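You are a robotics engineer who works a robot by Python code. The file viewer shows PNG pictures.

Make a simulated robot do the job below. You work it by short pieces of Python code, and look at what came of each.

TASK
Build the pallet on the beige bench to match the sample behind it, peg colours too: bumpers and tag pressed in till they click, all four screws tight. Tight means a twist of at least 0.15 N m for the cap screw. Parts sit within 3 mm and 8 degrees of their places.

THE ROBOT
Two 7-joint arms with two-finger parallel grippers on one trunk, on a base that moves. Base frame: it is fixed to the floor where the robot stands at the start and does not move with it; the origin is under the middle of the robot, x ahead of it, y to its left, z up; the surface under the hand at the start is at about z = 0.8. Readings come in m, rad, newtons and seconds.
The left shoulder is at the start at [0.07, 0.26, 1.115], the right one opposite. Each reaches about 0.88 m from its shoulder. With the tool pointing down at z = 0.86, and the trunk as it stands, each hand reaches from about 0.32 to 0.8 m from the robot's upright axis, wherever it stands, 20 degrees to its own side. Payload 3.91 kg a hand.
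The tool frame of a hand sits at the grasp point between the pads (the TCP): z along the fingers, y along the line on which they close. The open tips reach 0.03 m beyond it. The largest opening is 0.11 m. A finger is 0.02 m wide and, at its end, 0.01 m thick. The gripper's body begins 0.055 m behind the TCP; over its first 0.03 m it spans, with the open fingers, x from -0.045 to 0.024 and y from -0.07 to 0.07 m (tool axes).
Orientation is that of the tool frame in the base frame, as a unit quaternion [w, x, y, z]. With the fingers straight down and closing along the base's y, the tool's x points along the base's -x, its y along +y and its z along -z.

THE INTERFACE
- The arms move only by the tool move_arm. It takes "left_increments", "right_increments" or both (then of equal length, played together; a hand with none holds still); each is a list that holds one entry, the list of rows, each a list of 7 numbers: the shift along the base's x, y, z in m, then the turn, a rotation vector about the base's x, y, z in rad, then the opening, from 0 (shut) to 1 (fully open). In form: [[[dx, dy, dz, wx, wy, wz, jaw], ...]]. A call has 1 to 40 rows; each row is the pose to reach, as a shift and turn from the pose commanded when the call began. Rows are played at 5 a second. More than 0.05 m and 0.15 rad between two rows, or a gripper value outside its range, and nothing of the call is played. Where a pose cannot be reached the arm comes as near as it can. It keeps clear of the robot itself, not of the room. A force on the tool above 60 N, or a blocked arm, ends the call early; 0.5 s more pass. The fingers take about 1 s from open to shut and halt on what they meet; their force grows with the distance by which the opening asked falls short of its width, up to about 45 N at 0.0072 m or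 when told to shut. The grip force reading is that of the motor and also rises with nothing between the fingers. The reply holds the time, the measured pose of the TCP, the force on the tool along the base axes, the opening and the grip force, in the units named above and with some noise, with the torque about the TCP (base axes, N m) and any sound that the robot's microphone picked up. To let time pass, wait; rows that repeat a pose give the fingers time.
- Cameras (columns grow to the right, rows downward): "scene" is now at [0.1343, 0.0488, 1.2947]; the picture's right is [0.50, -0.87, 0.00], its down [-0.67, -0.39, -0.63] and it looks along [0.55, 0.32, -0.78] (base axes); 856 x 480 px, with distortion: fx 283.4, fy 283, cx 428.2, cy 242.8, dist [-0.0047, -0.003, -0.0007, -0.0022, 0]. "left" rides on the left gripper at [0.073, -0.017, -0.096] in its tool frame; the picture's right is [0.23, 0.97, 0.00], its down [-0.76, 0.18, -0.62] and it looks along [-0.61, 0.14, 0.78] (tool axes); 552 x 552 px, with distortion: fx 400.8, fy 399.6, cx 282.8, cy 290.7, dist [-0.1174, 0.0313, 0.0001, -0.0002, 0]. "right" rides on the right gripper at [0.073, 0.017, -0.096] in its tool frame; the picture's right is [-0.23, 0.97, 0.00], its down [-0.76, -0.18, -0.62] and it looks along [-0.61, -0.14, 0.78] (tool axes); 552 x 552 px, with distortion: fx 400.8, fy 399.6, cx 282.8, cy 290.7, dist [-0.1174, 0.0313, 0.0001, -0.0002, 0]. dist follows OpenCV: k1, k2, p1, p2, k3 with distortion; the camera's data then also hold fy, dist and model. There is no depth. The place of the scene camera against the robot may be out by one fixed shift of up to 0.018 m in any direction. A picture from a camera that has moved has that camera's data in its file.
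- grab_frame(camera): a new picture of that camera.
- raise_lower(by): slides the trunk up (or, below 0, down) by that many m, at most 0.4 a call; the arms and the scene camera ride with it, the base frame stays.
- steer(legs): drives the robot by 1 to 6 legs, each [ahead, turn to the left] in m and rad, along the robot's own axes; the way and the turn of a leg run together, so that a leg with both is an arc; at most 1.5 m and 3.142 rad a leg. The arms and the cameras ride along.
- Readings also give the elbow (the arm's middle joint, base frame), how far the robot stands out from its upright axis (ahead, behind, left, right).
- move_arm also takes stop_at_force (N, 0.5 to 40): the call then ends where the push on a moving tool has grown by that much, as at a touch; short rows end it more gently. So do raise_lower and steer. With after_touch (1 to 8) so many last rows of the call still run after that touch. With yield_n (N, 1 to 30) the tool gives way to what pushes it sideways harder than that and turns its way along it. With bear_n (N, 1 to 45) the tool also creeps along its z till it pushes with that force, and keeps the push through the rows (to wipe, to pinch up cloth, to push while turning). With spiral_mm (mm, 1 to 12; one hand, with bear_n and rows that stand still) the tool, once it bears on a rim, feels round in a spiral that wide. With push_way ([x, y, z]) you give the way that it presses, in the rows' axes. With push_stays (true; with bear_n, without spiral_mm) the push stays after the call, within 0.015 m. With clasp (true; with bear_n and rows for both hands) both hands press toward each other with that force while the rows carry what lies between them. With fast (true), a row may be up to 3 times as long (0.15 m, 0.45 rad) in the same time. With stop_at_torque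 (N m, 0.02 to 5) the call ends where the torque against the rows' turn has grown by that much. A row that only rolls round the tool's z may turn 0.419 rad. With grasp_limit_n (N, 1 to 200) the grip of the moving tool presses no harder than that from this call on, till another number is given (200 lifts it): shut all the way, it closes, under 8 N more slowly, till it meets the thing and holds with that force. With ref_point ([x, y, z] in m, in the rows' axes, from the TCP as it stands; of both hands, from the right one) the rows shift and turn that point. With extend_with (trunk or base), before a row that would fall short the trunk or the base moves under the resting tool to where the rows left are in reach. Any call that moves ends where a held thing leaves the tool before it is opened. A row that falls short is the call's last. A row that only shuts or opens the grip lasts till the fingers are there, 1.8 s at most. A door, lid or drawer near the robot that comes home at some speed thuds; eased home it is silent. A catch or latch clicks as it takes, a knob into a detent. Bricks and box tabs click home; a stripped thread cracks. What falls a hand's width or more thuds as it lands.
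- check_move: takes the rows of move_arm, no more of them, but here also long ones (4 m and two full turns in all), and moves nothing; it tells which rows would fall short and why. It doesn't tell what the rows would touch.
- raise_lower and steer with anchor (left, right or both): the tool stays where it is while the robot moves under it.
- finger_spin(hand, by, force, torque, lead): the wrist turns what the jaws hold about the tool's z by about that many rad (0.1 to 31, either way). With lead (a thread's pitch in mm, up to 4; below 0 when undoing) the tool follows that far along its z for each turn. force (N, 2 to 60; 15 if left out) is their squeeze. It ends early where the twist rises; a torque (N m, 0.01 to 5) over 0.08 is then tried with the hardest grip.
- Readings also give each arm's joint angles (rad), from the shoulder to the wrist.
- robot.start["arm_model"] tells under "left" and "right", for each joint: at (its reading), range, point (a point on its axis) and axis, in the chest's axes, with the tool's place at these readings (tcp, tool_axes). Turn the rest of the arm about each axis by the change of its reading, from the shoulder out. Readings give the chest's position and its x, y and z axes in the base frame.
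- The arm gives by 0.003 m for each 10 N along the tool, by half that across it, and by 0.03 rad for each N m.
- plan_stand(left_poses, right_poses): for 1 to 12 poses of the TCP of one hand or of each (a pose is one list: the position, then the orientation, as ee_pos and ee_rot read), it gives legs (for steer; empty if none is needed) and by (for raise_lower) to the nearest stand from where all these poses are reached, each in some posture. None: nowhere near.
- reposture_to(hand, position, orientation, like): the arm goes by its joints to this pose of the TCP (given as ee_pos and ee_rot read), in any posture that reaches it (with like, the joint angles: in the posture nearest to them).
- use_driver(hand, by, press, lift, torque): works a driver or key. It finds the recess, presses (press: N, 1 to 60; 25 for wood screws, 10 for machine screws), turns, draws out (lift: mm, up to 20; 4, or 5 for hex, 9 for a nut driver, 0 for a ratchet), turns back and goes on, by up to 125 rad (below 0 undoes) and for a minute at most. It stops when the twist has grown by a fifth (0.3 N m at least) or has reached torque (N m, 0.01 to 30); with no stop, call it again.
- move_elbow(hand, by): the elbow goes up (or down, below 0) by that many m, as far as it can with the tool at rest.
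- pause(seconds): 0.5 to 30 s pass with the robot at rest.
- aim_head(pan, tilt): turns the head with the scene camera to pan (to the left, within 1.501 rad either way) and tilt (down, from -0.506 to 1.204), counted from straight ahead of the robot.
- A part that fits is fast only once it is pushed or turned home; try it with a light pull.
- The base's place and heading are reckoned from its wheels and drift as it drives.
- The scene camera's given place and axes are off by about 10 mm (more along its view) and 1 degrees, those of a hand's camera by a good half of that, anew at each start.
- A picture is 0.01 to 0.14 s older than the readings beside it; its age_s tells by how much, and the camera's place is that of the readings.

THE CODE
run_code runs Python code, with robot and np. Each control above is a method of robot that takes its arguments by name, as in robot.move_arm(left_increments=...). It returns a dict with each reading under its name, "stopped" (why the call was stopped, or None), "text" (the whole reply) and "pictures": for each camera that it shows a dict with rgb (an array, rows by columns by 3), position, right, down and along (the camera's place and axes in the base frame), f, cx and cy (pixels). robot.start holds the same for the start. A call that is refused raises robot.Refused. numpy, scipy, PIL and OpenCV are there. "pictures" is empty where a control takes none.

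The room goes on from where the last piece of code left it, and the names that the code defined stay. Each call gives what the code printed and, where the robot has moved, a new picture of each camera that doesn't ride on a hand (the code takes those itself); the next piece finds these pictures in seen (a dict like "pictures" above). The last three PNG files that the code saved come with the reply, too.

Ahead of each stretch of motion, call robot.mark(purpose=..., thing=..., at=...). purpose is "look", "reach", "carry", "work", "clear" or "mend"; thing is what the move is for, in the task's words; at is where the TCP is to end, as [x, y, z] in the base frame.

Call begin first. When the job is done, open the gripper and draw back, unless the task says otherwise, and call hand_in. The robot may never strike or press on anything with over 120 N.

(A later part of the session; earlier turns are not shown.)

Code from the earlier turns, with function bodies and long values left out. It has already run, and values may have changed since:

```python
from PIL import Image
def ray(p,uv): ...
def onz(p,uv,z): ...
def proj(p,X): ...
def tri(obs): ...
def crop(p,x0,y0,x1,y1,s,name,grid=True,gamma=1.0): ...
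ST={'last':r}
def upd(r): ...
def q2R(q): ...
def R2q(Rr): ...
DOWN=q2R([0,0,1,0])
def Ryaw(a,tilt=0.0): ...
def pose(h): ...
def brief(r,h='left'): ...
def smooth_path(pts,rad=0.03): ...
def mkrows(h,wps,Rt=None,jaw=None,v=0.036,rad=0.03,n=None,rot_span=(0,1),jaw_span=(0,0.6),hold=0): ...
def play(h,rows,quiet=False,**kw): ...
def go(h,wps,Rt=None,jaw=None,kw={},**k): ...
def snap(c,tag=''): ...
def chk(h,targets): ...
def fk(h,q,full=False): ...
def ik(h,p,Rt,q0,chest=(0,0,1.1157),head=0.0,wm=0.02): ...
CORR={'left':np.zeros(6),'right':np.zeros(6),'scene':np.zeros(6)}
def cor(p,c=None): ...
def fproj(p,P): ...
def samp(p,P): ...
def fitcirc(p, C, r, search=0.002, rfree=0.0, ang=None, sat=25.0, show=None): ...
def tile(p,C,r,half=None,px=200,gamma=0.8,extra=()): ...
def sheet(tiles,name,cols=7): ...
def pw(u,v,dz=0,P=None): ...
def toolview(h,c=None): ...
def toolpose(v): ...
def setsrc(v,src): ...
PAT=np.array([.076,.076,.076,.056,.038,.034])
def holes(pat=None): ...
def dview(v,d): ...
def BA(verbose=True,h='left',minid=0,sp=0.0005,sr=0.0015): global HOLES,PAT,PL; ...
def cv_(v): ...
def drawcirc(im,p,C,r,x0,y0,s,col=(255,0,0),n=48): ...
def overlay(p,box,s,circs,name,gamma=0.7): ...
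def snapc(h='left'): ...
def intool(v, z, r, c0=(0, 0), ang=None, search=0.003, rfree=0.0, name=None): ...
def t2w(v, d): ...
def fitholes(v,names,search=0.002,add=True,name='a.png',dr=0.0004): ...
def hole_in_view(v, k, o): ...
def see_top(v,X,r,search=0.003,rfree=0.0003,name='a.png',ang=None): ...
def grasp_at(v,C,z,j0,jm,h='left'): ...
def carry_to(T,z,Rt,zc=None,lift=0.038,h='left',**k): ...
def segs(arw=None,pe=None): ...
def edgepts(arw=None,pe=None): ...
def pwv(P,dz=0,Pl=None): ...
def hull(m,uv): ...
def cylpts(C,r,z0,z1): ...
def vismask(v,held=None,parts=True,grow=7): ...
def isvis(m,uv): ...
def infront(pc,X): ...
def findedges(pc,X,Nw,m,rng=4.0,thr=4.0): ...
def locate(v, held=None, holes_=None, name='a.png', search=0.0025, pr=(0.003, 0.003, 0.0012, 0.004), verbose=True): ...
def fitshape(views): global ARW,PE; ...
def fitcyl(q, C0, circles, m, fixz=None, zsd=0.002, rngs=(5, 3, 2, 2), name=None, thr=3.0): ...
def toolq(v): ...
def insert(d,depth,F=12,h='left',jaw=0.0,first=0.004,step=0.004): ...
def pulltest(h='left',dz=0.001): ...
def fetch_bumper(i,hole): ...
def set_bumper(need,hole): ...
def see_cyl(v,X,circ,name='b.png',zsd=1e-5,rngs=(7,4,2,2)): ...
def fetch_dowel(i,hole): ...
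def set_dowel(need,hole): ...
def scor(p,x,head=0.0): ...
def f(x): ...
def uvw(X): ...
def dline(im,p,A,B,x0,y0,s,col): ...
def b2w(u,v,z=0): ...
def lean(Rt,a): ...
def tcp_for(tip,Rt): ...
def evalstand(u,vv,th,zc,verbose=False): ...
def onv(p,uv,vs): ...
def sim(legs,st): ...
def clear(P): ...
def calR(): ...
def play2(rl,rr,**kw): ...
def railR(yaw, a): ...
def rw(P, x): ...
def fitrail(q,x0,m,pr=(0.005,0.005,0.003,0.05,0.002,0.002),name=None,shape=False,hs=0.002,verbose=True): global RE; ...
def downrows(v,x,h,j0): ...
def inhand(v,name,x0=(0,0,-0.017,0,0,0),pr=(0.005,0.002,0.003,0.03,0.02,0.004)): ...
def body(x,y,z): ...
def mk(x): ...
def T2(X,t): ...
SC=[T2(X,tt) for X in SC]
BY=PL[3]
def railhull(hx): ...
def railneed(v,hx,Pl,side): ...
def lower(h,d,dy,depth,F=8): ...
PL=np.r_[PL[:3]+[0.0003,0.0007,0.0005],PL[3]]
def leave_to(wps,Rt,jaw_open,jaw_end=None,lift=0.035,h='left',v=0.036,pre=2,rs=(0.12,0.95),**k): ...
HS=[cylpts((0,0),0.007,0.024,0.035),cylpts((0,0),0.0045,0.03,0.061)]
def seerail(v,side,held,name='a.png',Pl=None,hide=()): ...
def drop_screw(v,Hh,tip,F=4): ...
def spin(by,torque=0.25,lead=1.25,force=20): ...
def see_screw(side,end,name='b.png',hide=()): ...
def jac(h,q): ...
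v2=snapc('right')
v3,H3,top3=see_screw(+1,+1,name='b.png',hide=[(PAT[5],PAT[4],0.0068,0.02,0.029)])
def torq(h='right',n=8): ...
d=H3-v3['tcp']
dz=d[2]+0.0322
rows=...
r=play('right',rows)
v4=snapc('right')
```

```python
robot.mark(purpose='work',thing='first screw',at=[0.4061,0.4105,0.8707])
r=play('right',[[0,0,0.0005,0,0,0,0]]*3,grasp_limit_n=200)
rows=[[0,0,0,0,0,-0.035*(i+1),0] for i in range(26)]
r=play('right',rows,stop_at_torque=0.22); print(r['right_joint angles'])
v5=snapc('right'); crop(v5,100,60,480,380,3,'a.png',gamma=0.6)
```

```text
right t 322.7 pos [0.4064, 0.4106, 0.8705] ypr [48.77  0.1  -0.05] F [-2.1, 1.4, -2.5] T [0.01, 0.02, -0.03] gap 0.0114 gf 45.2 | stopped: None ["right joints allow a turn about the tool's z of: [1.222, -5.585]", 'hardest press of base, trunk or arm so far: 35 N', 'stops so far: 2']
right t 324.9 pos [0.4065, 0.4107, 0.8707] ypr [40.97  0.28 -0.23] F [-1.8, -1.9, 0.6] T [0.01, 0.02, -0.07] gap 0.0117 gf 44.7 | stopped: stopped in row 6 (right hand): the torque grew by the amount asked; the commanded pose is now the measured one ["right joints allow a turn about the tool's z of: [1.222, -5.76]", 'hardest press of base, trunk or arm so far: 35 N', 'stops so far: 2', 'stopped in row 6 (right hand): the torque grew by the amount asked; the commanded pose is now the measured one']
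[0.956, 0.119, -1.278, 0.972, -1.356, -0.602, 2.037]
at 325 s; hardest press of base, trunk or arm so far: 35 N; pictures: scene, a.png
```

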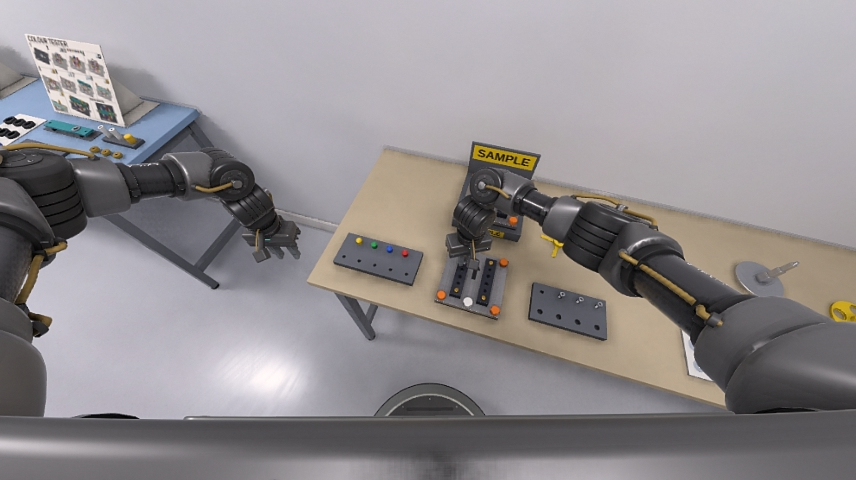

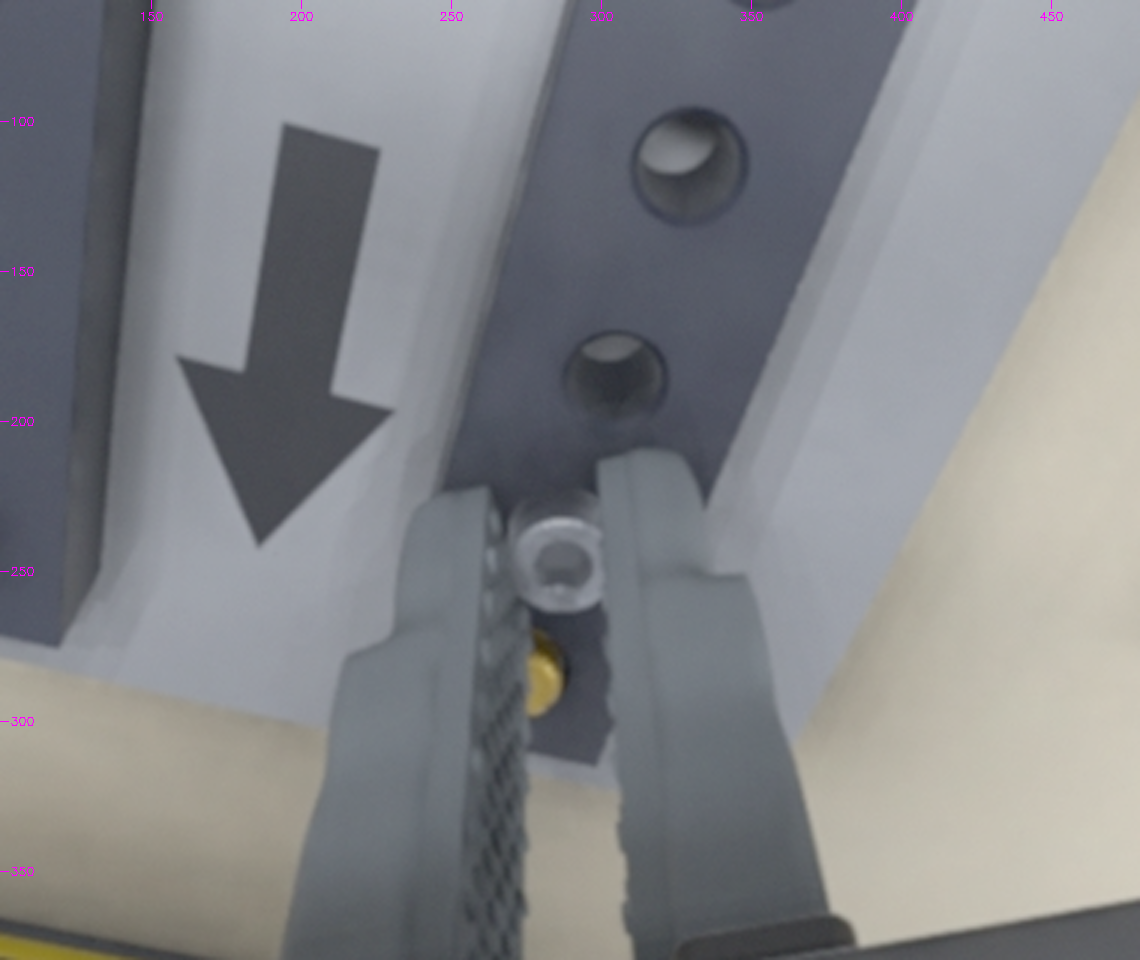

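```python
r=play('right',[[0,0,0,0,0,-a,0] for a in (0.025,0.05,0.07,0.07,0.07)]); print(r['right_joint angles'])
r=upd(robot.pause(seconds=0.5)); brief(r,'right')
v6=snapc('right'); HH=[cylpts((0,0),0.0075,0.022,0.040)]
Pl=locate(v6,HH,[],name='a.png')
```

```text
right t 326.4 pos [0.4066, 0.4099, 0.871] ypr [37.56  0.36 -0.36] F [1.9, -0.2, 2.6] T [0.04, 0.1, 0.14] gap 0.0117 gf 45.1 | stopped: None ["right joints allow a turn about the tool's z of: [1.047, -5.76]", 'hardest press of base, trunk or arm so far: 35 N', 'stops so far: 2']
[0.951, 0.117, -1.262, 0.969, -1.361, -0.613, 2.091]
right t 326.9 pos [0.4066, 0.4098, 0.871] ypr [37.56  0.29 -0.22] F [2.0, 0.0, 2.9] T [-0.03, 0.02, 0.03] gap 0.0117 gf 45.5 | stopped: None ['hardest press of base, trunk or arm so far: 35 N', 'stops so far: 2']
plate-PL mm [-0.79 -0.49 -0.39] deg -0.03 sd [0.16 0.08 0.27] edges 106 []
at 327 s; hardest press of base, trunk or arm so far: 35 N; pictures: scene, a.png
```

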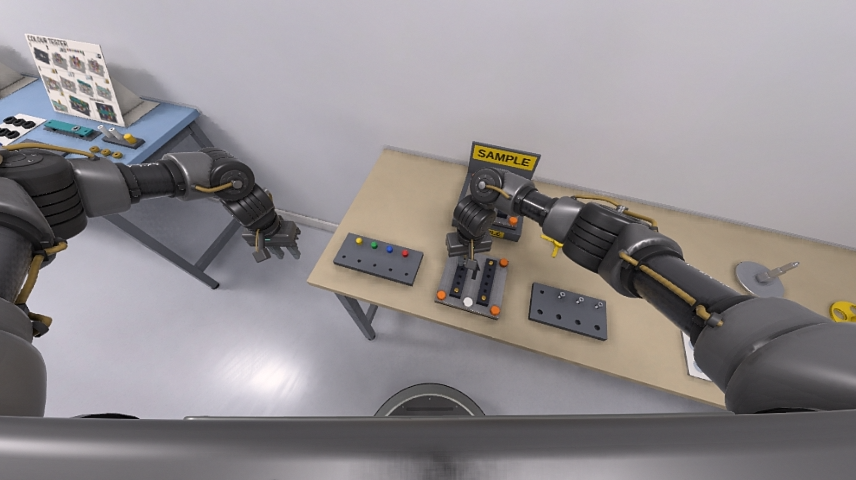

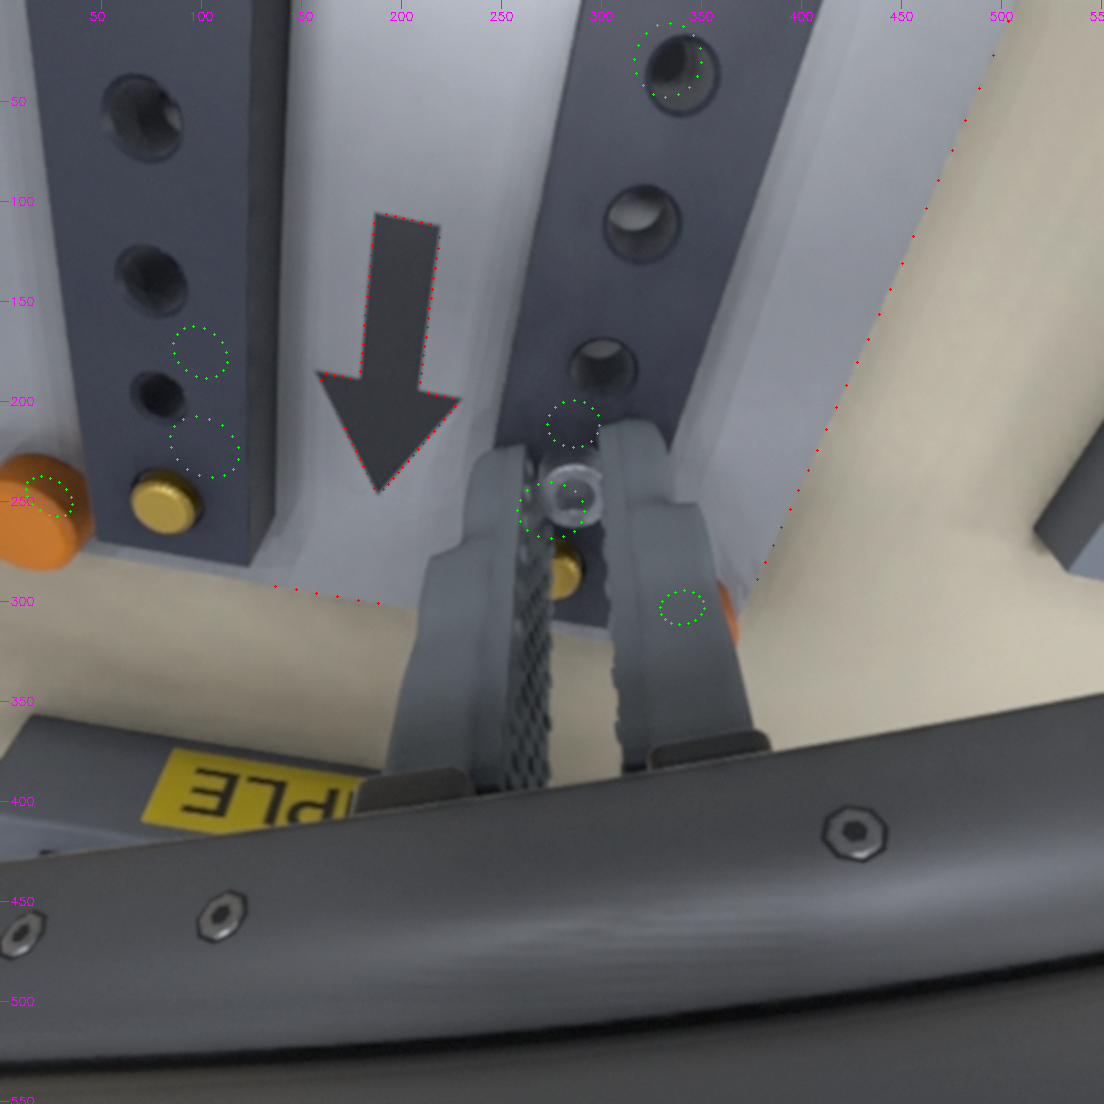

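```python
rows=[[0,0,0,0,0,-0.04*(i+1),0] for i in range(12)]
r=play('right',rows,stop_at_torque=0.33); print(r['right_joint angles'])
v7=snapc('right'); Pl=locate(v7,HH,[],name=None)
ims=[crop(w,255,215,320,280,8,'a.png',gamma=0.6,grid=False) for w in (v5,v6,v7)]
Image.fromarray(np.hstack(ims)).save('a.png')
```

```text
right t 330.6 pos [0.4061, 0.4096, 0.8708] ypr [ 9.64  0.22 -0.13] F [1.9, -1.0, 3.9] T [-0.02, -0.03, 0.04] gap 0.0118 gf 44.5 | stopped: None ["right joints allow a turn about the tool's z of: [2.967, -6.283]", 'hardest press of base, trunk or arm so far: 35 N', 'stops so far: 2']
[0.906, 0.11, -1.143, 0.956, -1.393, -0.709, 2.524]
plate-PL mm [-1.15 -0.22 -0.39] deg -0.27 sd [0.16 0.11 0.25] edges 89 []
at 331 s; hardest press of base, trunk or arm so far: 35 N; pictures: scene, a.png
```

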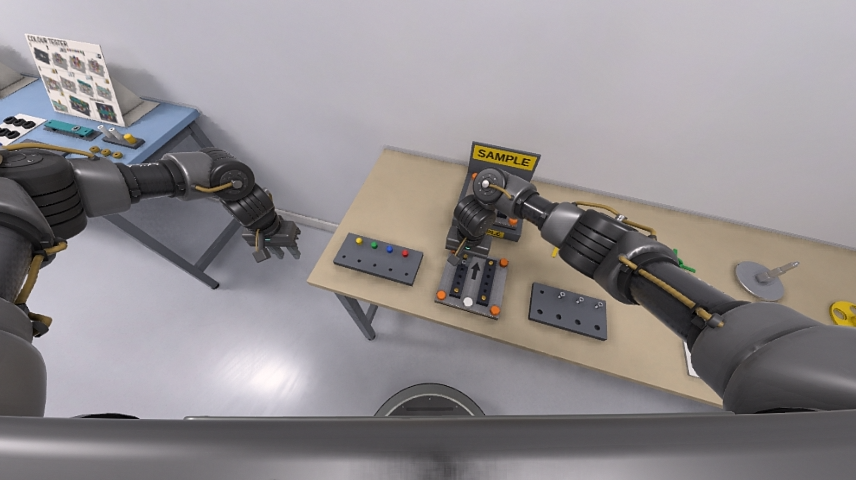

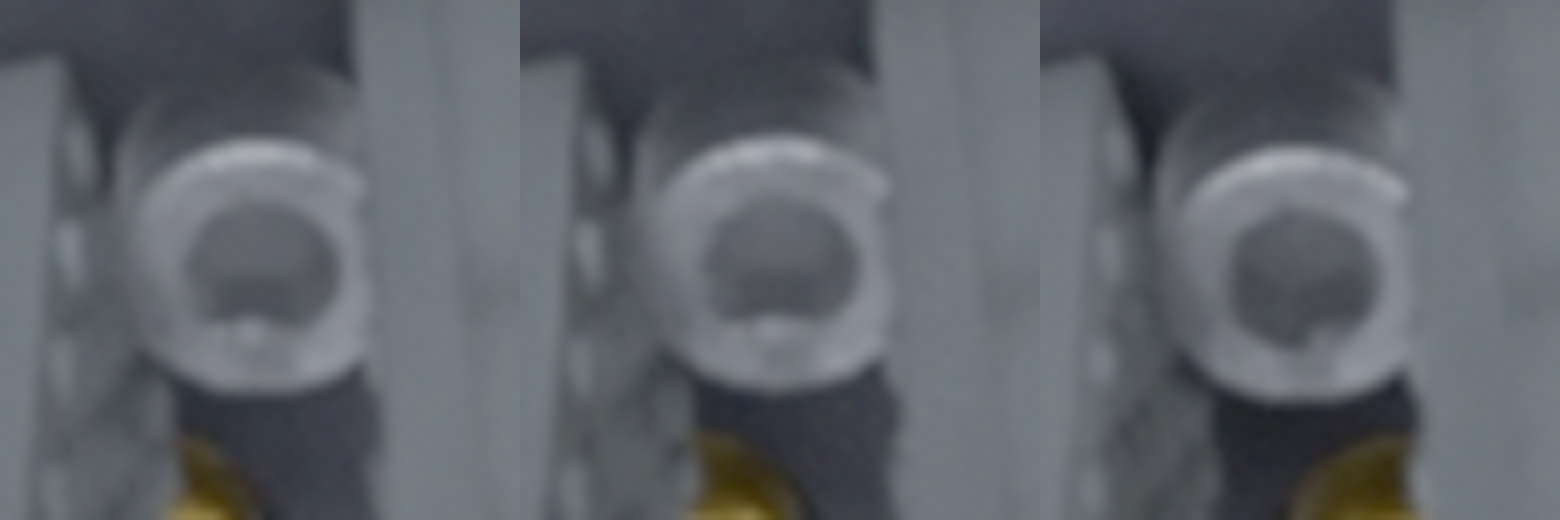

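```python
sc=robot.grab_frame(camera='scene')['pictures']['scene']; sc['cam']='scene'
print(CORR.keys())
pcs=cor(sc) if 'scene' in CORR else sc
overlay(pcs,(420,240,620,350),5,[(s,0.0065) for s in SC[1:]]+[(pw(a*PAT[0],b*PAT[1],0.013),0.011) for a in(-1,1) for b in (-1,1)],'a.png')
r=ST['last']; ch=r['chest position']; hd=r['robot x, y, heading'][2]
q0=np.array([1.234,0.094,-1.965,1.122,-1.047,-0.129,1.03])
for nm,p,y in (('SC1',SC[1]+[0,0,0.03],BY+1.9),('SC1',SC[1]+[0,0,0.03],BY+3.84),('SC3',SC[3]+[0,0,0.03],BY+3.84),('NL',pw(-PAT[5],PAT[4],0.056),BY+3.84),('NL',pw(-PAT[5],PAT[4],0.056),BY+0.7),('FR',pw(PAT[5],-PAT[4],0.056),BY+3.84),('NR',pw(-PAT[5],-PAT[4],0.056),BY+3.84)):
    qq=q0.copy(); qq[6]=1.03-(y-2.089)
    q,e,m=ik('right',p,Ryaw(y),qq,ch,hd); print(nm,round(y,2),np.round(q,2),round(e,4),np.round(m.min(),2))
```

```text
dict_keys(['left', 'right', 'scene'])
SC1 2.09 [ 1.24  0.79 -2.08  1.63 -0.84 -0.28  0.77] 0.0 0.49
SC1 4.03 [ 1.24  0.79 -2.08  1.63 -0.84 -0.28 -1.17] 0.0 0.49
SC3 4.03 [ 1.23  0.99 -2.12  1.61 -0.74 -0.21 -1.39] 0.0 0.45
NL 4.03 [ 1.21  0.12 -1.95  1.38 -1.09 -0.28 -0.71] 0.0 0.37
NL 0.89 [ 1.21  0.12 -1.95  1.38 -1.09 -0.28  2.43] 0.0 0.37
FR 4.03 [ 1.25  0.3  -1.98  1.35 -1.02 -0.2  -0.91] 0.0 0.45
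NR 4.03 [ 1.22  0.31 -1.98  1.59 -1.05 -0.34 -0.72] 0.0 0.41
at 331 s; hardest press of base, trunk or arm so far: 35 N; pictures: a.png
```

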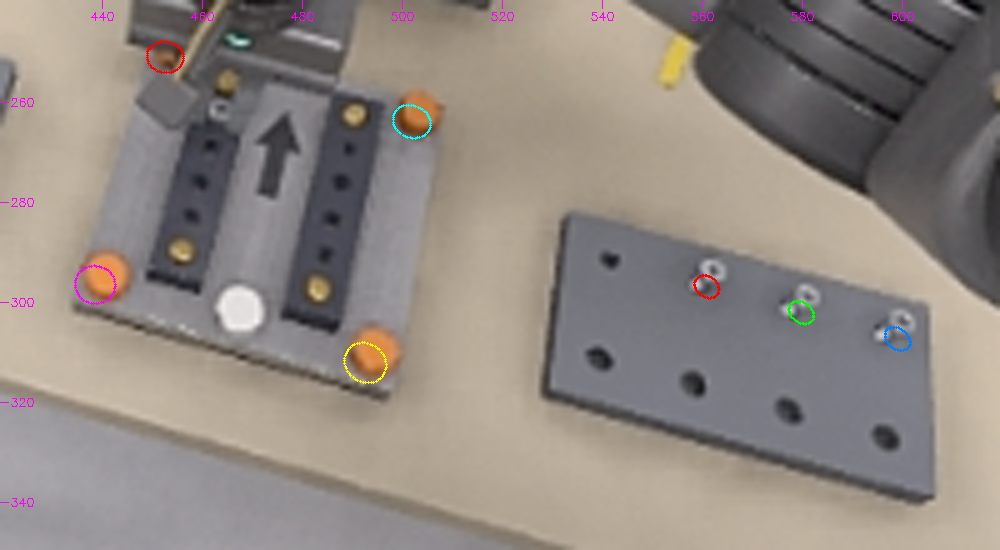

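```python
def px(x,y): return np.array([420+x/5-0.5,240+y/5-0.5])
bm=[onz(pcs,px(*p),PL[2]+0.013) for p in ((107,273),(376,349),(420,110))]
bt=[pw(-PAT[0],PAT[1],0.013),pw(-PAT[0],-PAT[1],0.013),pw(PAT[0],-PAT[1],0.013)]
off=np.array(bt)-np.array(bm); print(np.round(off*1e3,1))
o=off[1:].mean(0)
SN=[onz(pcs,px(*p),0.8366)+o for p in ((712,270),(807,295),(901,320))]
print(np.round(SN,4)); print(np.round((np.array(SN)-np.array(SC[1:]))*1e3,1))
```

```text
[[-9.   3.   0. ]
 [-9.6  2.6  0. ]
 [-9.4  1.9  0. ]]
[[0.447  0.1306 0.8366]
 [0.4568 0.0809 0.8366]
 [0.4662 0.0326 0.8366]]
[[1.1 2.  0.6]
 [1.6 1.6 0.6]
 [1.7 2.5 0.6]]
at 331 s; hardest press of base, trunk or arm so far: 35 N; pictures: none, as the robot has not moved
```

```python
SC[1:]=SN
X=SC[1]
robot.mark(purpose='reach',thing='second screw',at=[float(X[0]),float(X[1]),0.876])
r=leave_to([(X[0],X[1],0.905),(X[0],X[1],0.876)],Ryaw(BY+1.9),0.2,0.26,lift=0.036,h='right',n=22,rs=(0.07,0.97))
print(r['right_joint angles'])
v=snapc('right'); C,rf=see_top(v,X,0.0065,search=0.004)
```

```text
right t 337.0 pos [0.4463, 0.1312, 0.876] ypr [ 1.2e+02  7.0e-02 -3.6e-01] F [0.4, -0.1, -0.3] T [0.0, 0.0, -0.06] gap 0.0279 gf 0.0 | stopped: None ["right joints allow a turn about the tool's z of: [2.443, -3.84]", 'hardest press of base, trunk or arm so far: 35 N', 'stops so far: 2']
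[1.148, 0.826, -1.869, 1.648, -0.977, -0.326, 0.731]
top [0.4456 0.1296 0.8366] r 0.0063 score 0.64 from tcp mm [ -0.7   -1.65 -39.4 ]
at 337 s; hardest press of base, trunk or arm so far: 35 N; pictures: scene, a.png
```

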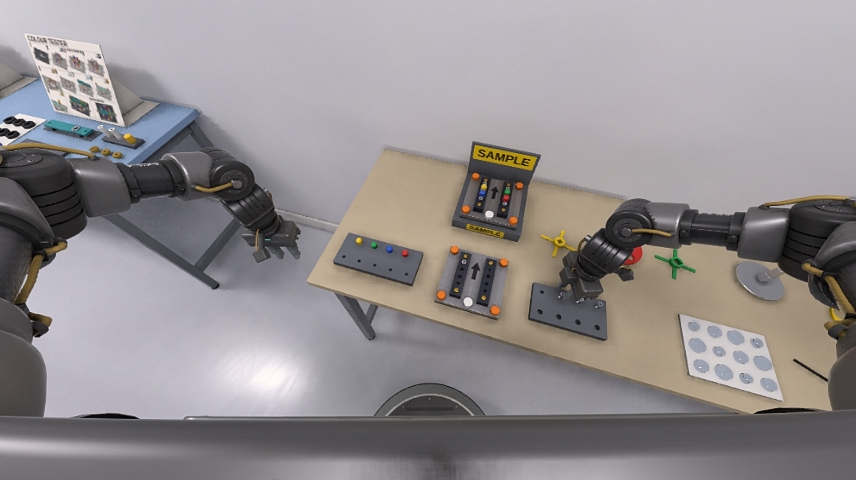

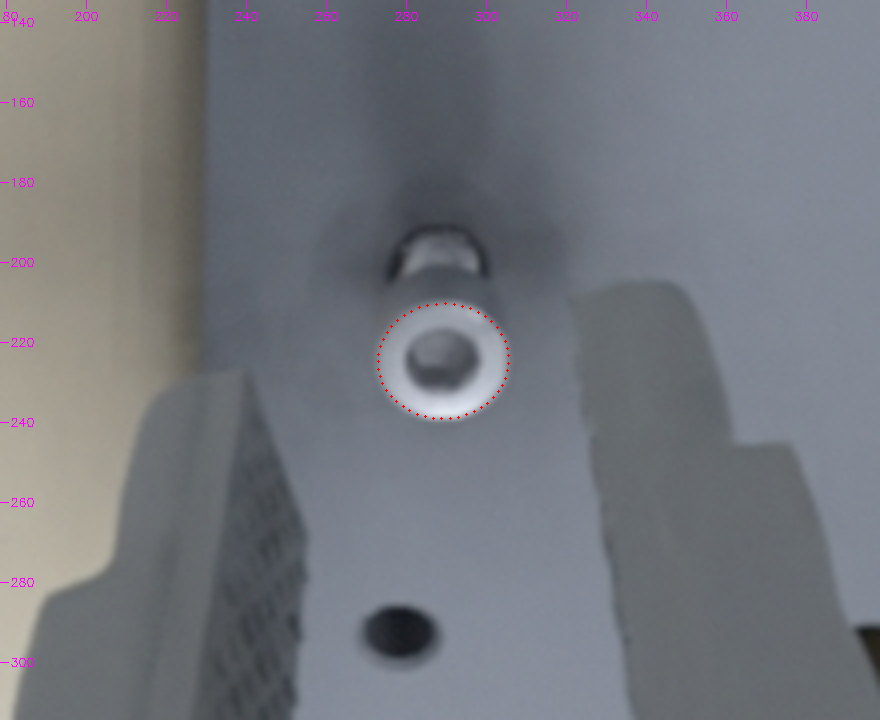

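```python
pc=cor(v); C=onz(pc,fproj(pc,C),0.836)
robot.mark(purpose='reach',thing='second screw',at=[float(C[0]),float(C[1]),0.8618])
r=grasp_at(v,C,0.8618,0.26,0.18,h='right')
assert 0.009<r['right_finger_gap']<0.0135
YA=BY+3.84
T=pw(-PAT[5],PAT[4])+[0.0001,-0.0003,0]
robot.mark(purpose='carry',thing='second screw',at=[float(T[0]),float(T[1]),0.905])
r=carry_to(T,0.905,Ryaw(YA),lift=0.056,h='right',n=23)
print(r['right_joint angles'])
v=snapc('right')
xr,Pl=seerail(v,+1,HS,hide=[(PAT[5],PAT[4],0.0068,0.02,0.029)])
Hh=rw([(-PAT[5],0)],xr)[0]
q=toolq(v); Ct,rf,s=fitcirc(q,[0,0,-0.0255],0.0064,search=0.002); print('head in tool',np.round(Ct*1e3,2),s)
tip,n,e=fitcyl(q,[0,0,-0.0255-0.0335],[(0.0007,0.004,-80,80)],vismask(v,parts=False,grow=1),zsd=1e-5,name='b.png'); print('tip',np.round(tip*1e3,2),n,e)
print('hole - tip',np.round((Hh-v['tcp']-t2w(v,tip))*1e3,2))
```

```text
right t 338.8 pos [0.4461, 0.1298, 0.8619] ypr [ 1.2e+02  7.0e-02 -3.6e-01] F [-0.1, 0.6, 1.3] T [0.0, -0.02, 0.01] gap 0.0117 gf 44.6 | stopped: None ["right joints allow a turn about the tool's z of: [2.443, -3.84]", 'hardest press of base, trunk or arm so far: 35 N', 'stops so far: 2']
right t 343.7 pos [0.3415, 0.3965, 0.9041] ypr [-129.43    0.2     0.16] F [-0.3, 0.7, -1.1] T [-0.02, -0.02, 0.0] gap 0.0117 gf 45.1 | stopped: None ["right joints allow a turn about the tool's z of: [3.665, -2.618]", 'hardest press of base, trunk or arm so far: 35 N', 'stops so far: 2']
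[1.326, 0.117, -2.042, 1.499, -1.052, -0.206, -0.581]
plate-PL mm [ 0.61  0.19 -1.31] deg -0.19 sd [0.11 0.13 0.34] edges 111 []
rail [0.3755 0.406  0.8435] [ 1.034e+01 -0.000e+00 -1.000e-02] sd [0.27 0.2  0.72] [0.15 0.11 0.12] size [0.0695 0.0158] edges 54 [(-0.0124, [-2.0, -0.0]), (0.0124, [-1.2, -1.5])]
rail - plate model mm [1.39 2.38 4.92]
head in tool [  0.46  -1.31 -25.5 ] 0.3636619746685028
tip [  0.67  -0.55 -59.  ] 33 0.01830910068998744
hole - tip [ 1.68  3.43 -1.64]
at 344 s; hardest press of base, trunk or arm so far: 35 N; pictures: scene, a.png, b.png
```

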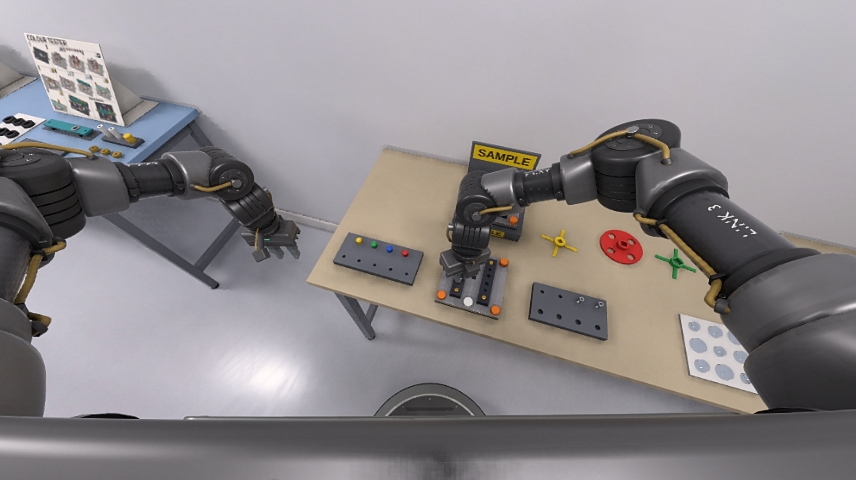

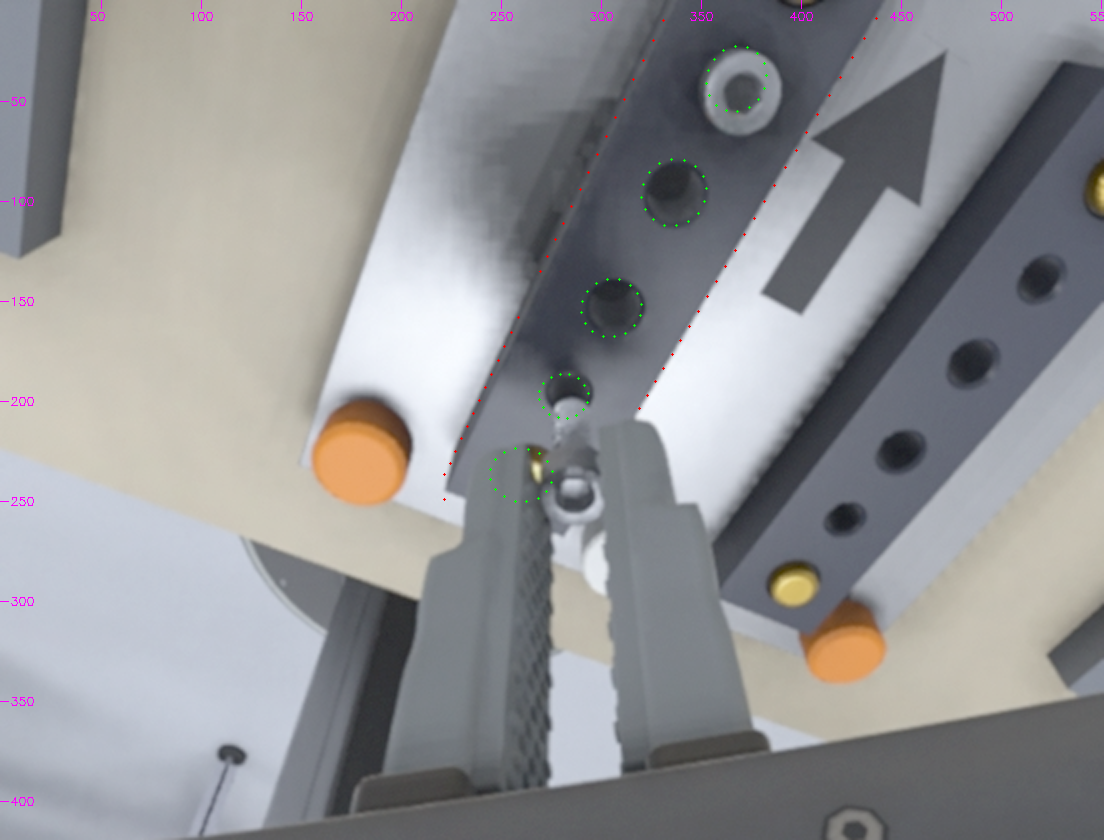

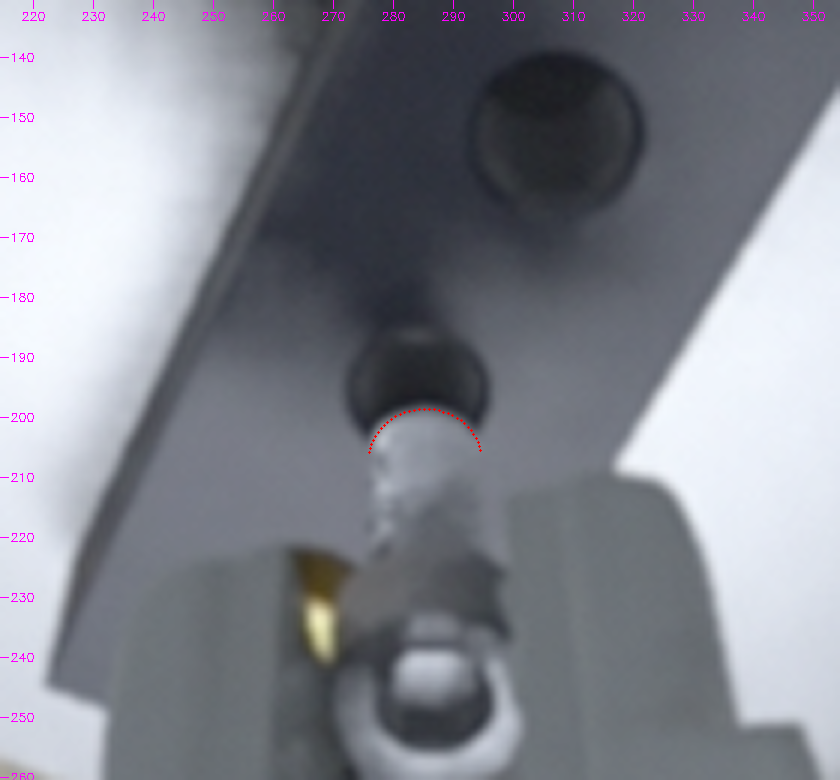

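```python
def seehole(v,side,u,r,Pl,held,name='b.png',others=((-0.0124,0.006),(0.0124,0.006)),dz=0.0202):
    pc=cor(v); m=vismask(v,held,parts=False,grow=3); out=[]
    for a,rr in others:
        C0=pw(a,side*PAT[4],dz,Pl)
        if not infront(pc,C0) or isvis(m,fproj(pc,cylpts(C0,rr,C0[2],C0[2]))).mean()<0.9: continue
        C,rf,s=fitcirc(pc,C0,rr,search=0.0015,sat=6.); print('hole',a,'off mm',np.round((C-C0)*1e3,2),round(s,2)); out.append((C,rr))
    C0=pw(u,side*PAT[4],dz,Pl); tc=np.degrees(np.arctan2(pc['position'][1]-C0[1],pc['position'][0]-C0[0]))
    C,rf,s=fitcirc(pc,C0,r,search=0.0015,sat=6.,ang=(tc-110,tc+110)); print('target off mm',np.round((C-C0)*1e3,2),round(s,2))
    overlay(pc,(220,60,380,260),5,[(C,r)]+out,name); return C
Hh=seehole(v,+1,-PAT[5],0.0052,Pl,HS)
print('hole - tip',np.round((Hh-v['tcp']-t2w(v,tip))*1e3,2))
```

```text
hole -0.0124 off mm [0.6  0.51 0.  ] 0.6
hole 0.0124 off mm [0.79 0.46 0.  ] 0.67
target off mm [0.9  0.65 0.  ] 0.71
hole - tip [ 1.22  1.52 -6.56]
at 344 s; hardest press of base, trunk or arm so far: 35 N; pictures: b.png
```

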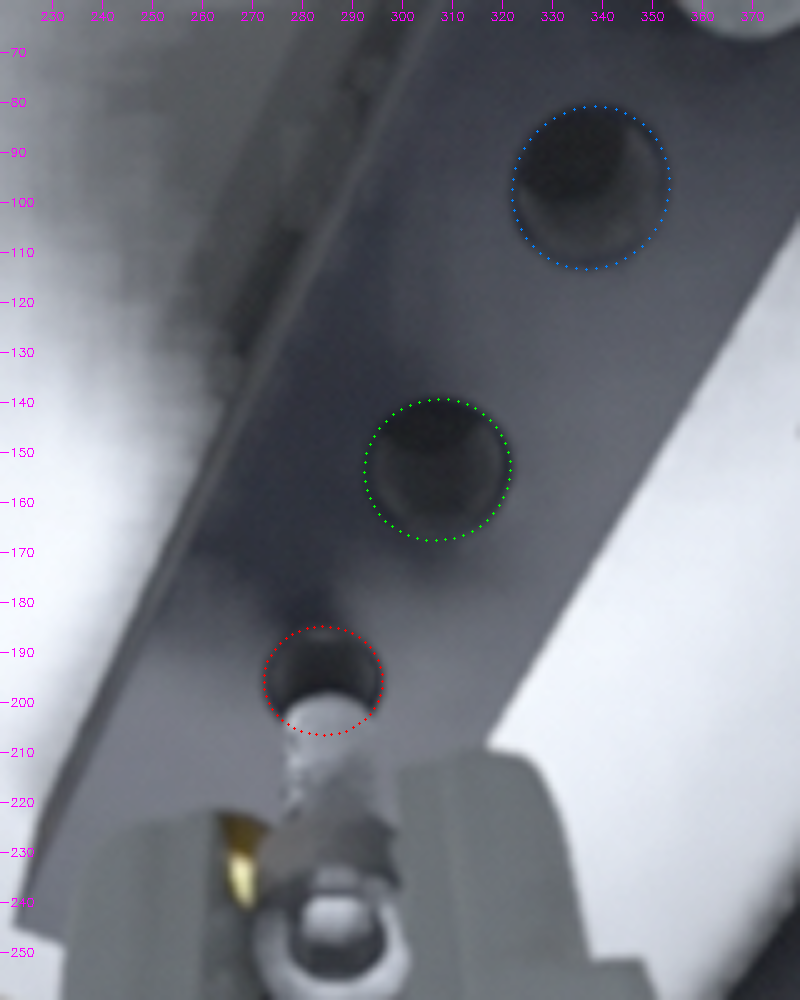

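```python
robot.mark(purpose='carry',thing='second screw',at=[float(Hh[0]),float(Hh[1]),0.877])
r=drop_screw(v,Hh,tip)
print(r['right_joint angles'])
v=snapc('right'); crop(v,200,140,380,320,5,'a.png',gamma=0.6)
```

```text
need [ 1.22  1.52 -6.56]
right t 346.3 pos [0.3403, 0.3975, 0.8772] ypr [-129.43    0.2     0.16] F [-0.9, -0.1, 1.2] T [-0.01, 0.01, 0.03] gap 0.0104 gf 45.5 | stopped: stopped in row 10 (right hand): the force on the tool changed by as much as was asked; the commanded pose now lies on the row's line, as far along as the tool got ["right joints allow a turn about the tool's z of: [3.84, -2.618]", 'hardest press of base, trunk or arm so far: 35 N', 'stops so far: 2', "stopped in row 10 (right hand): the force on the tool changed by as much as was asked; the commanded pose now lies on the row's line, as far along as the tool got"]
[1.276, 0.096, -2.065, 1.414, -1.011, -0.211, -0.635]
at 346 s; hardest press of base, trunk or arm so far: 35 N; pictures: scene, a.png
```

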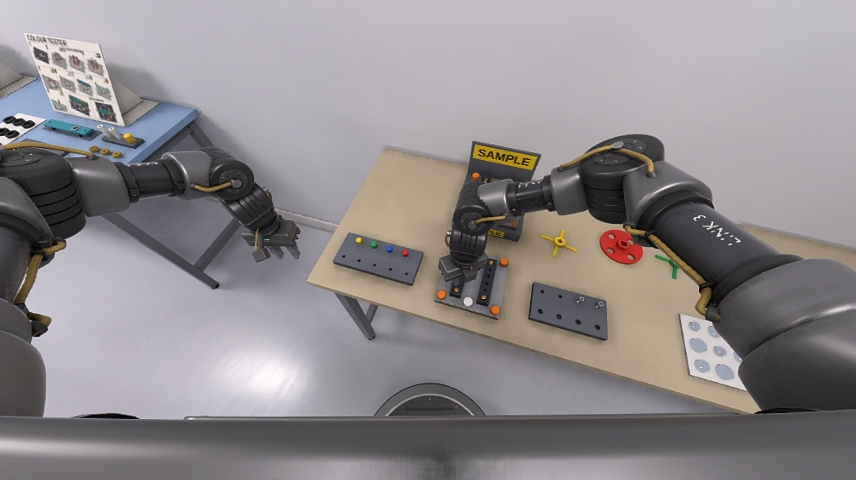

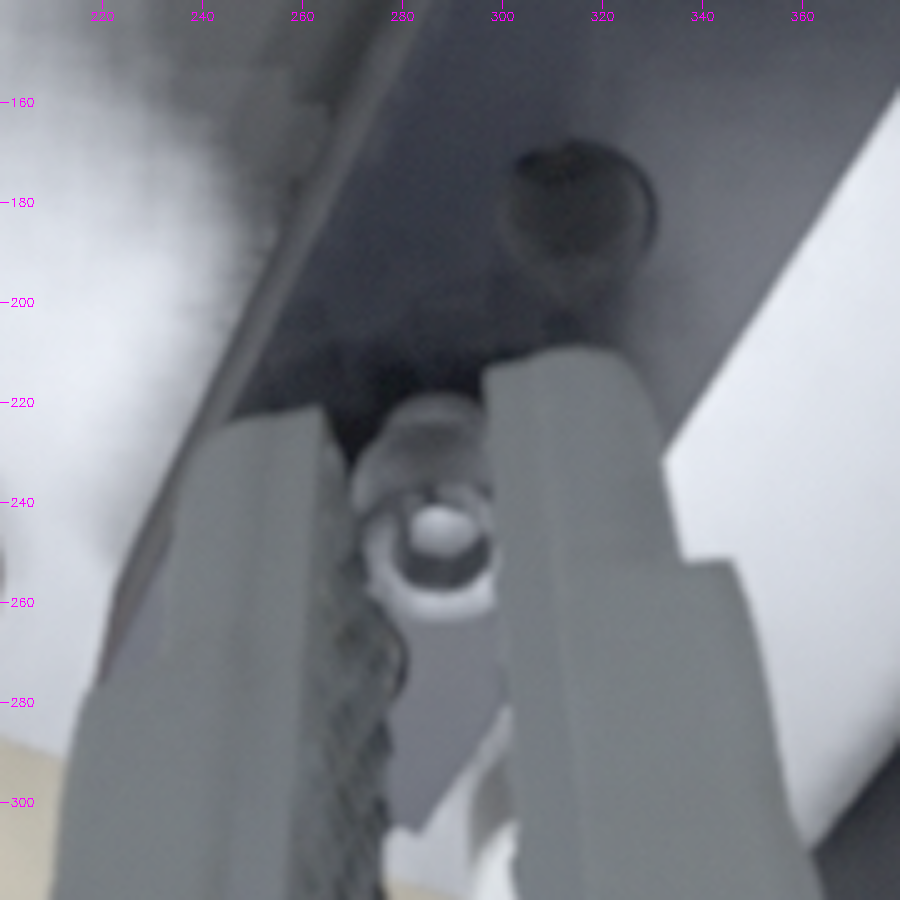

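```python
def stroke(a=3.1,press=0.0008,n=9,tq=0.2,close=False,back=0.0,dz=0.0,dxy=(0,0),jo=0.175):
    # optional: open, wind back, shut; then press and roll clockwise
    if back:
        nb=int(np.ceil(back/0.40))
        rows=[[0,0,0,0,0,0,jo]]+[[0,0,0,0,0,back*(i+1)/nb,jo] for i in range(nb)]
        rows=[[float(dxy[0]),float(dxy[1]),float(dz)]+w[3:] for w in rows]
        rows+=[rows[-1][:6]+[0]]
        r=play('right',rows,quiet=True); print('  back',r['time'],r['right_ee_pos'],r['right_contact_force'],r['right_finger_gap'],r['right_finger_force'],r['right_joint angles'],r['stopped'])
    rows=[[0,0,-press,0,0,0,0]]+[[0,0,-press,0,0,-a*(i+1)/n,0] for i in range(n)]
    r=play('right',rows,quiet=True,stop_at_torque=tq)
    print('turn',r['time'],r['right_ee_pos'],'yaw',round((q2R(r['right_ee_rot'])*DOWN.inv()).as_euler('zyx',degrees=True)[0],1),'F',r['right_contact_force'],'T',r['right_torque'],r['right_finger_gap'],r['right_joint angles'],r['stopped'])
    return r
robot.mark(purpose='work',thing='second screw',at=[0.3403,0.3975,0.8745])
r=stroke()
v=snapc('right'); crop(v,200,140,380,320,5,'a.png',gamma=0.6)
```

```text
turn 348.7 [0.3389, 0.3969, 0.8776] yaw 53.1 F [-3.6, -3.2, 1.4] T [-0.11, 0.15, 0.01] 0.0103 [1.094, 0.157, -1.705, 1.358, -1.264, -0.414, 2.297] None
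at 349 s; hardest press of base, trunk or arm so far: 35 N; pictures: scene, a.png
```

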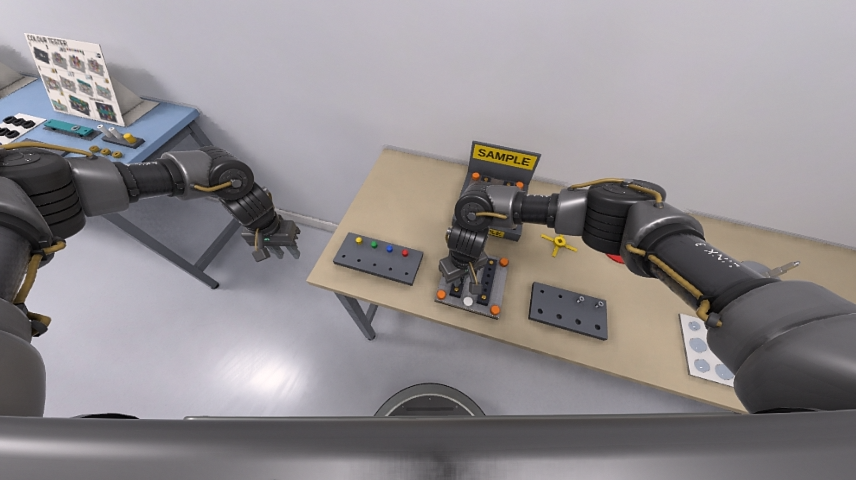

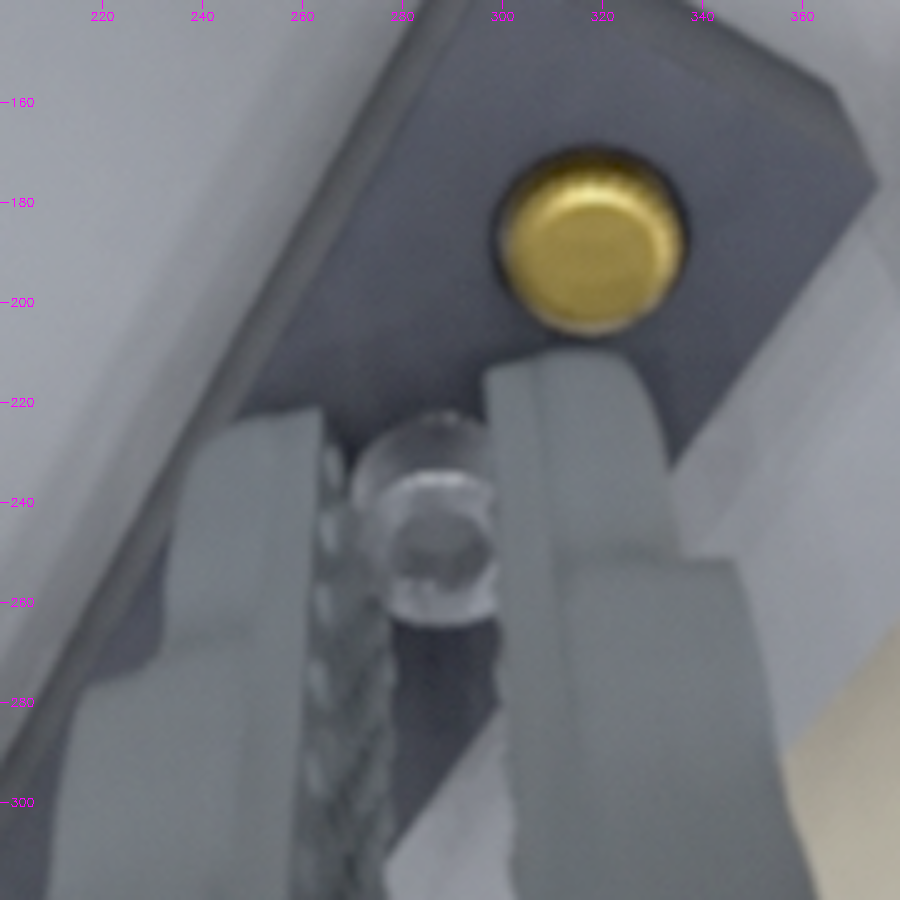

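```python
def height(side,end,name=None,Pl=None):
    v=snapc('right'); HH=[cylpts((0,0),0.0075,0.018,0.040)]
    Pl=locate(v,HH,[],name=None,verbose=False,pr=(0.003,0.003,0.0008,0.004)); pc=cor(v)
    Hh=pw(end*PAT[5],side*PAT[4],0.0202,Pl)+ROFF[side]
    C,rf,s=fitcirc(pc,Hh+[0,0,0.010],0.0064,search=0.003); d=ray(pc,fproj(pc,C)); o=pc['position']; t=np.dot(Hh[:2]-o[:2],d[:2])/np.dot(d[:2],d[:2]); top=o+d*t
    print('   hole-tcp',np.round((Hh-v['tcp'])*1e3,2),'head top',round((top[2]-Hh[2])*1e3,2),'miss',np.round((top-Hh)[:2]*1e3,2),'score',round(s,2),'plate',np.round((Pl-PL)[:3]*1e3,1),round(np.degrees(Pl[3]-PL[3]),2))
    if name: overlay(pc,(230,170,350,290),7,[(top,0.0064),(Hh,0.0064)],name)
    return v,Hh,top
ROFF={1:np.array([0.0008,0.0003,0]),-1:np.zeros(3)}
height(1,-1)
r=stroke(back=3.1,dxy=(-0.0004,-0.0004),dz=-0.0002)
v,Hh,top=height(1,-1,'a.png')
```

```text
hole-tcp [  1.11   0.69 -37.41] head top 12.13 miss [ 1.66 -2.11] score 0.31 plate [-1.1 -0.1  0.3] -0.49
  back 352.4 [0.3395, 0.3975, 0.8745] [-0.6, 0.7, 1.4] 0.0107 44.9 [1.335, 0.058, -2.183, 1.433, -0.925, -0.152, -0.567] None
turn 354.8 [0.3392, 0.3974, 0.8768] yaw 53.0 F [-3.8, 0.3, 1.2] T [-0.01, 0.07, 0.02] 0.0105 [1.07, 0.164, -1.663, 1.347, -1.279, -0.436, 2.274] None
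   hole-tcp [  0.85   0.47 -36.53] head top 11.64 miss [ 1.56 -1.96] score 0.29 plate [-1.3 -0.1  0.4] -0.89
at 355 s; hardest press of base, trunk or arm so far: 35 N; pictures: scene, a.png
```

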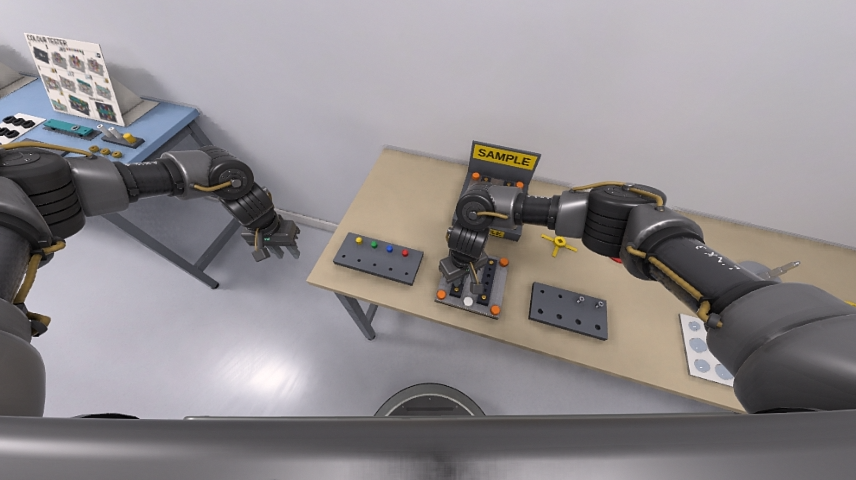

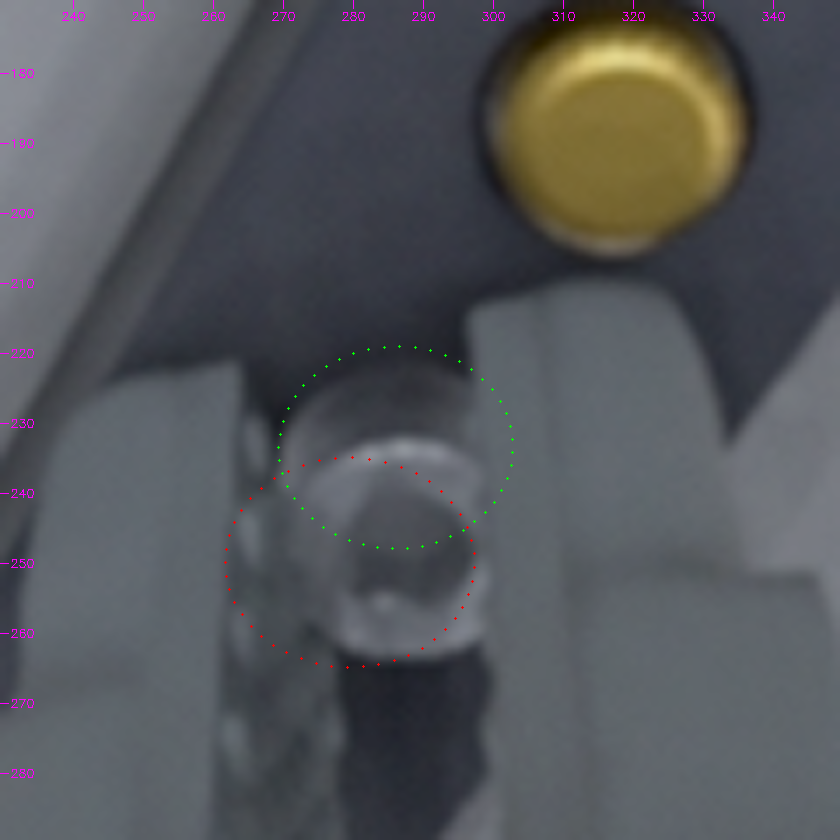

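```python
for i in range(4):
    r=stroke(back=3.1,dxy=(-0.0002,0) if i==0 else (0,0),dz=0.0008 if i else 0.0006)
    if r['stopped']: break
v,Hh,top=height(1,-1,'a.png')
```

```text
back 358.6 [0.3389, 0.3979, 0.8759] [-0.2, -0.2, -1.0] 0.0106 44.6 [1.321, 0.063, -2.168, 1.428, -0.935, -0.164, -0.585] None
turn 361.1 [0.3387, 0.3976, 0.8754] yaw 53.1 F [-3.3, -1.2, 0.9] T [0.01, 0.07, 0.02] 0.0105 [1.084, 0.159, -1.693, 1.347, -1.264, -0.422, 2.285] None
  back 364.6 [0.3393, 0.3984, 0.8762] [0.0, 2.3, -0.5] 0.0105 45.6 [1.318, 0.066, -2.157, 1.424, -0.944, -0.166, -0.588] None
turn 367.1 [0.3397, 0.3966, 0.8752] yaw 53.0 F [-3.0, -0.7, 2.0] T [0.01, -0.04, -0.01] 0.0105 [1.079, 0.164, -1.688, 1.353, -1.262, -0.426, 2.285] None
  back 370.3 [0.3394, 0.3974, 0.8766] [-1.2, 0.5, 0.5] 0.0106 44.7 [1.319, 0.066, -2.157, 1.428, -0.946, -0.166, -0.585] None
turn 372.9 [0.3393, 0.3962, 0.875] yaw 52.8 F [-1.9, -0.4, 0.6] T [-0.05, 0.09, -0.02] 0.0105 [1.072, 0.164, -1.67, 1.353, -1.272, -0.442, 2.281] None
  back 376.1 [0.3394, 0.3979, 0.8766] [-1.6, -0.2, -0.6] 0.0105 44.6 [1.316, 0.068, -2.15, 1.426, -0.949, -0.169, -0.593] None
turn 378.6 [0.3394, 0.3976, 0.8754] yaw 53.0 F [-3.5, -1.1, 0.2] T [-0.02, 0.0, 0.0] 0.0105 [1.091, 0.161, -1.705, 1.353, -1.251, -0.412, 2.293] None
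   hole-tcp [  0.75   0.27 -35.66] head top 7.97 miss [-0.17  0.2 ] score 0.31 plate [-0.9  0.3 -0.1] -0.35
at 379 s; hardest press of base, trunk or arm so far: 35 N; pictures: scene, a.png
```

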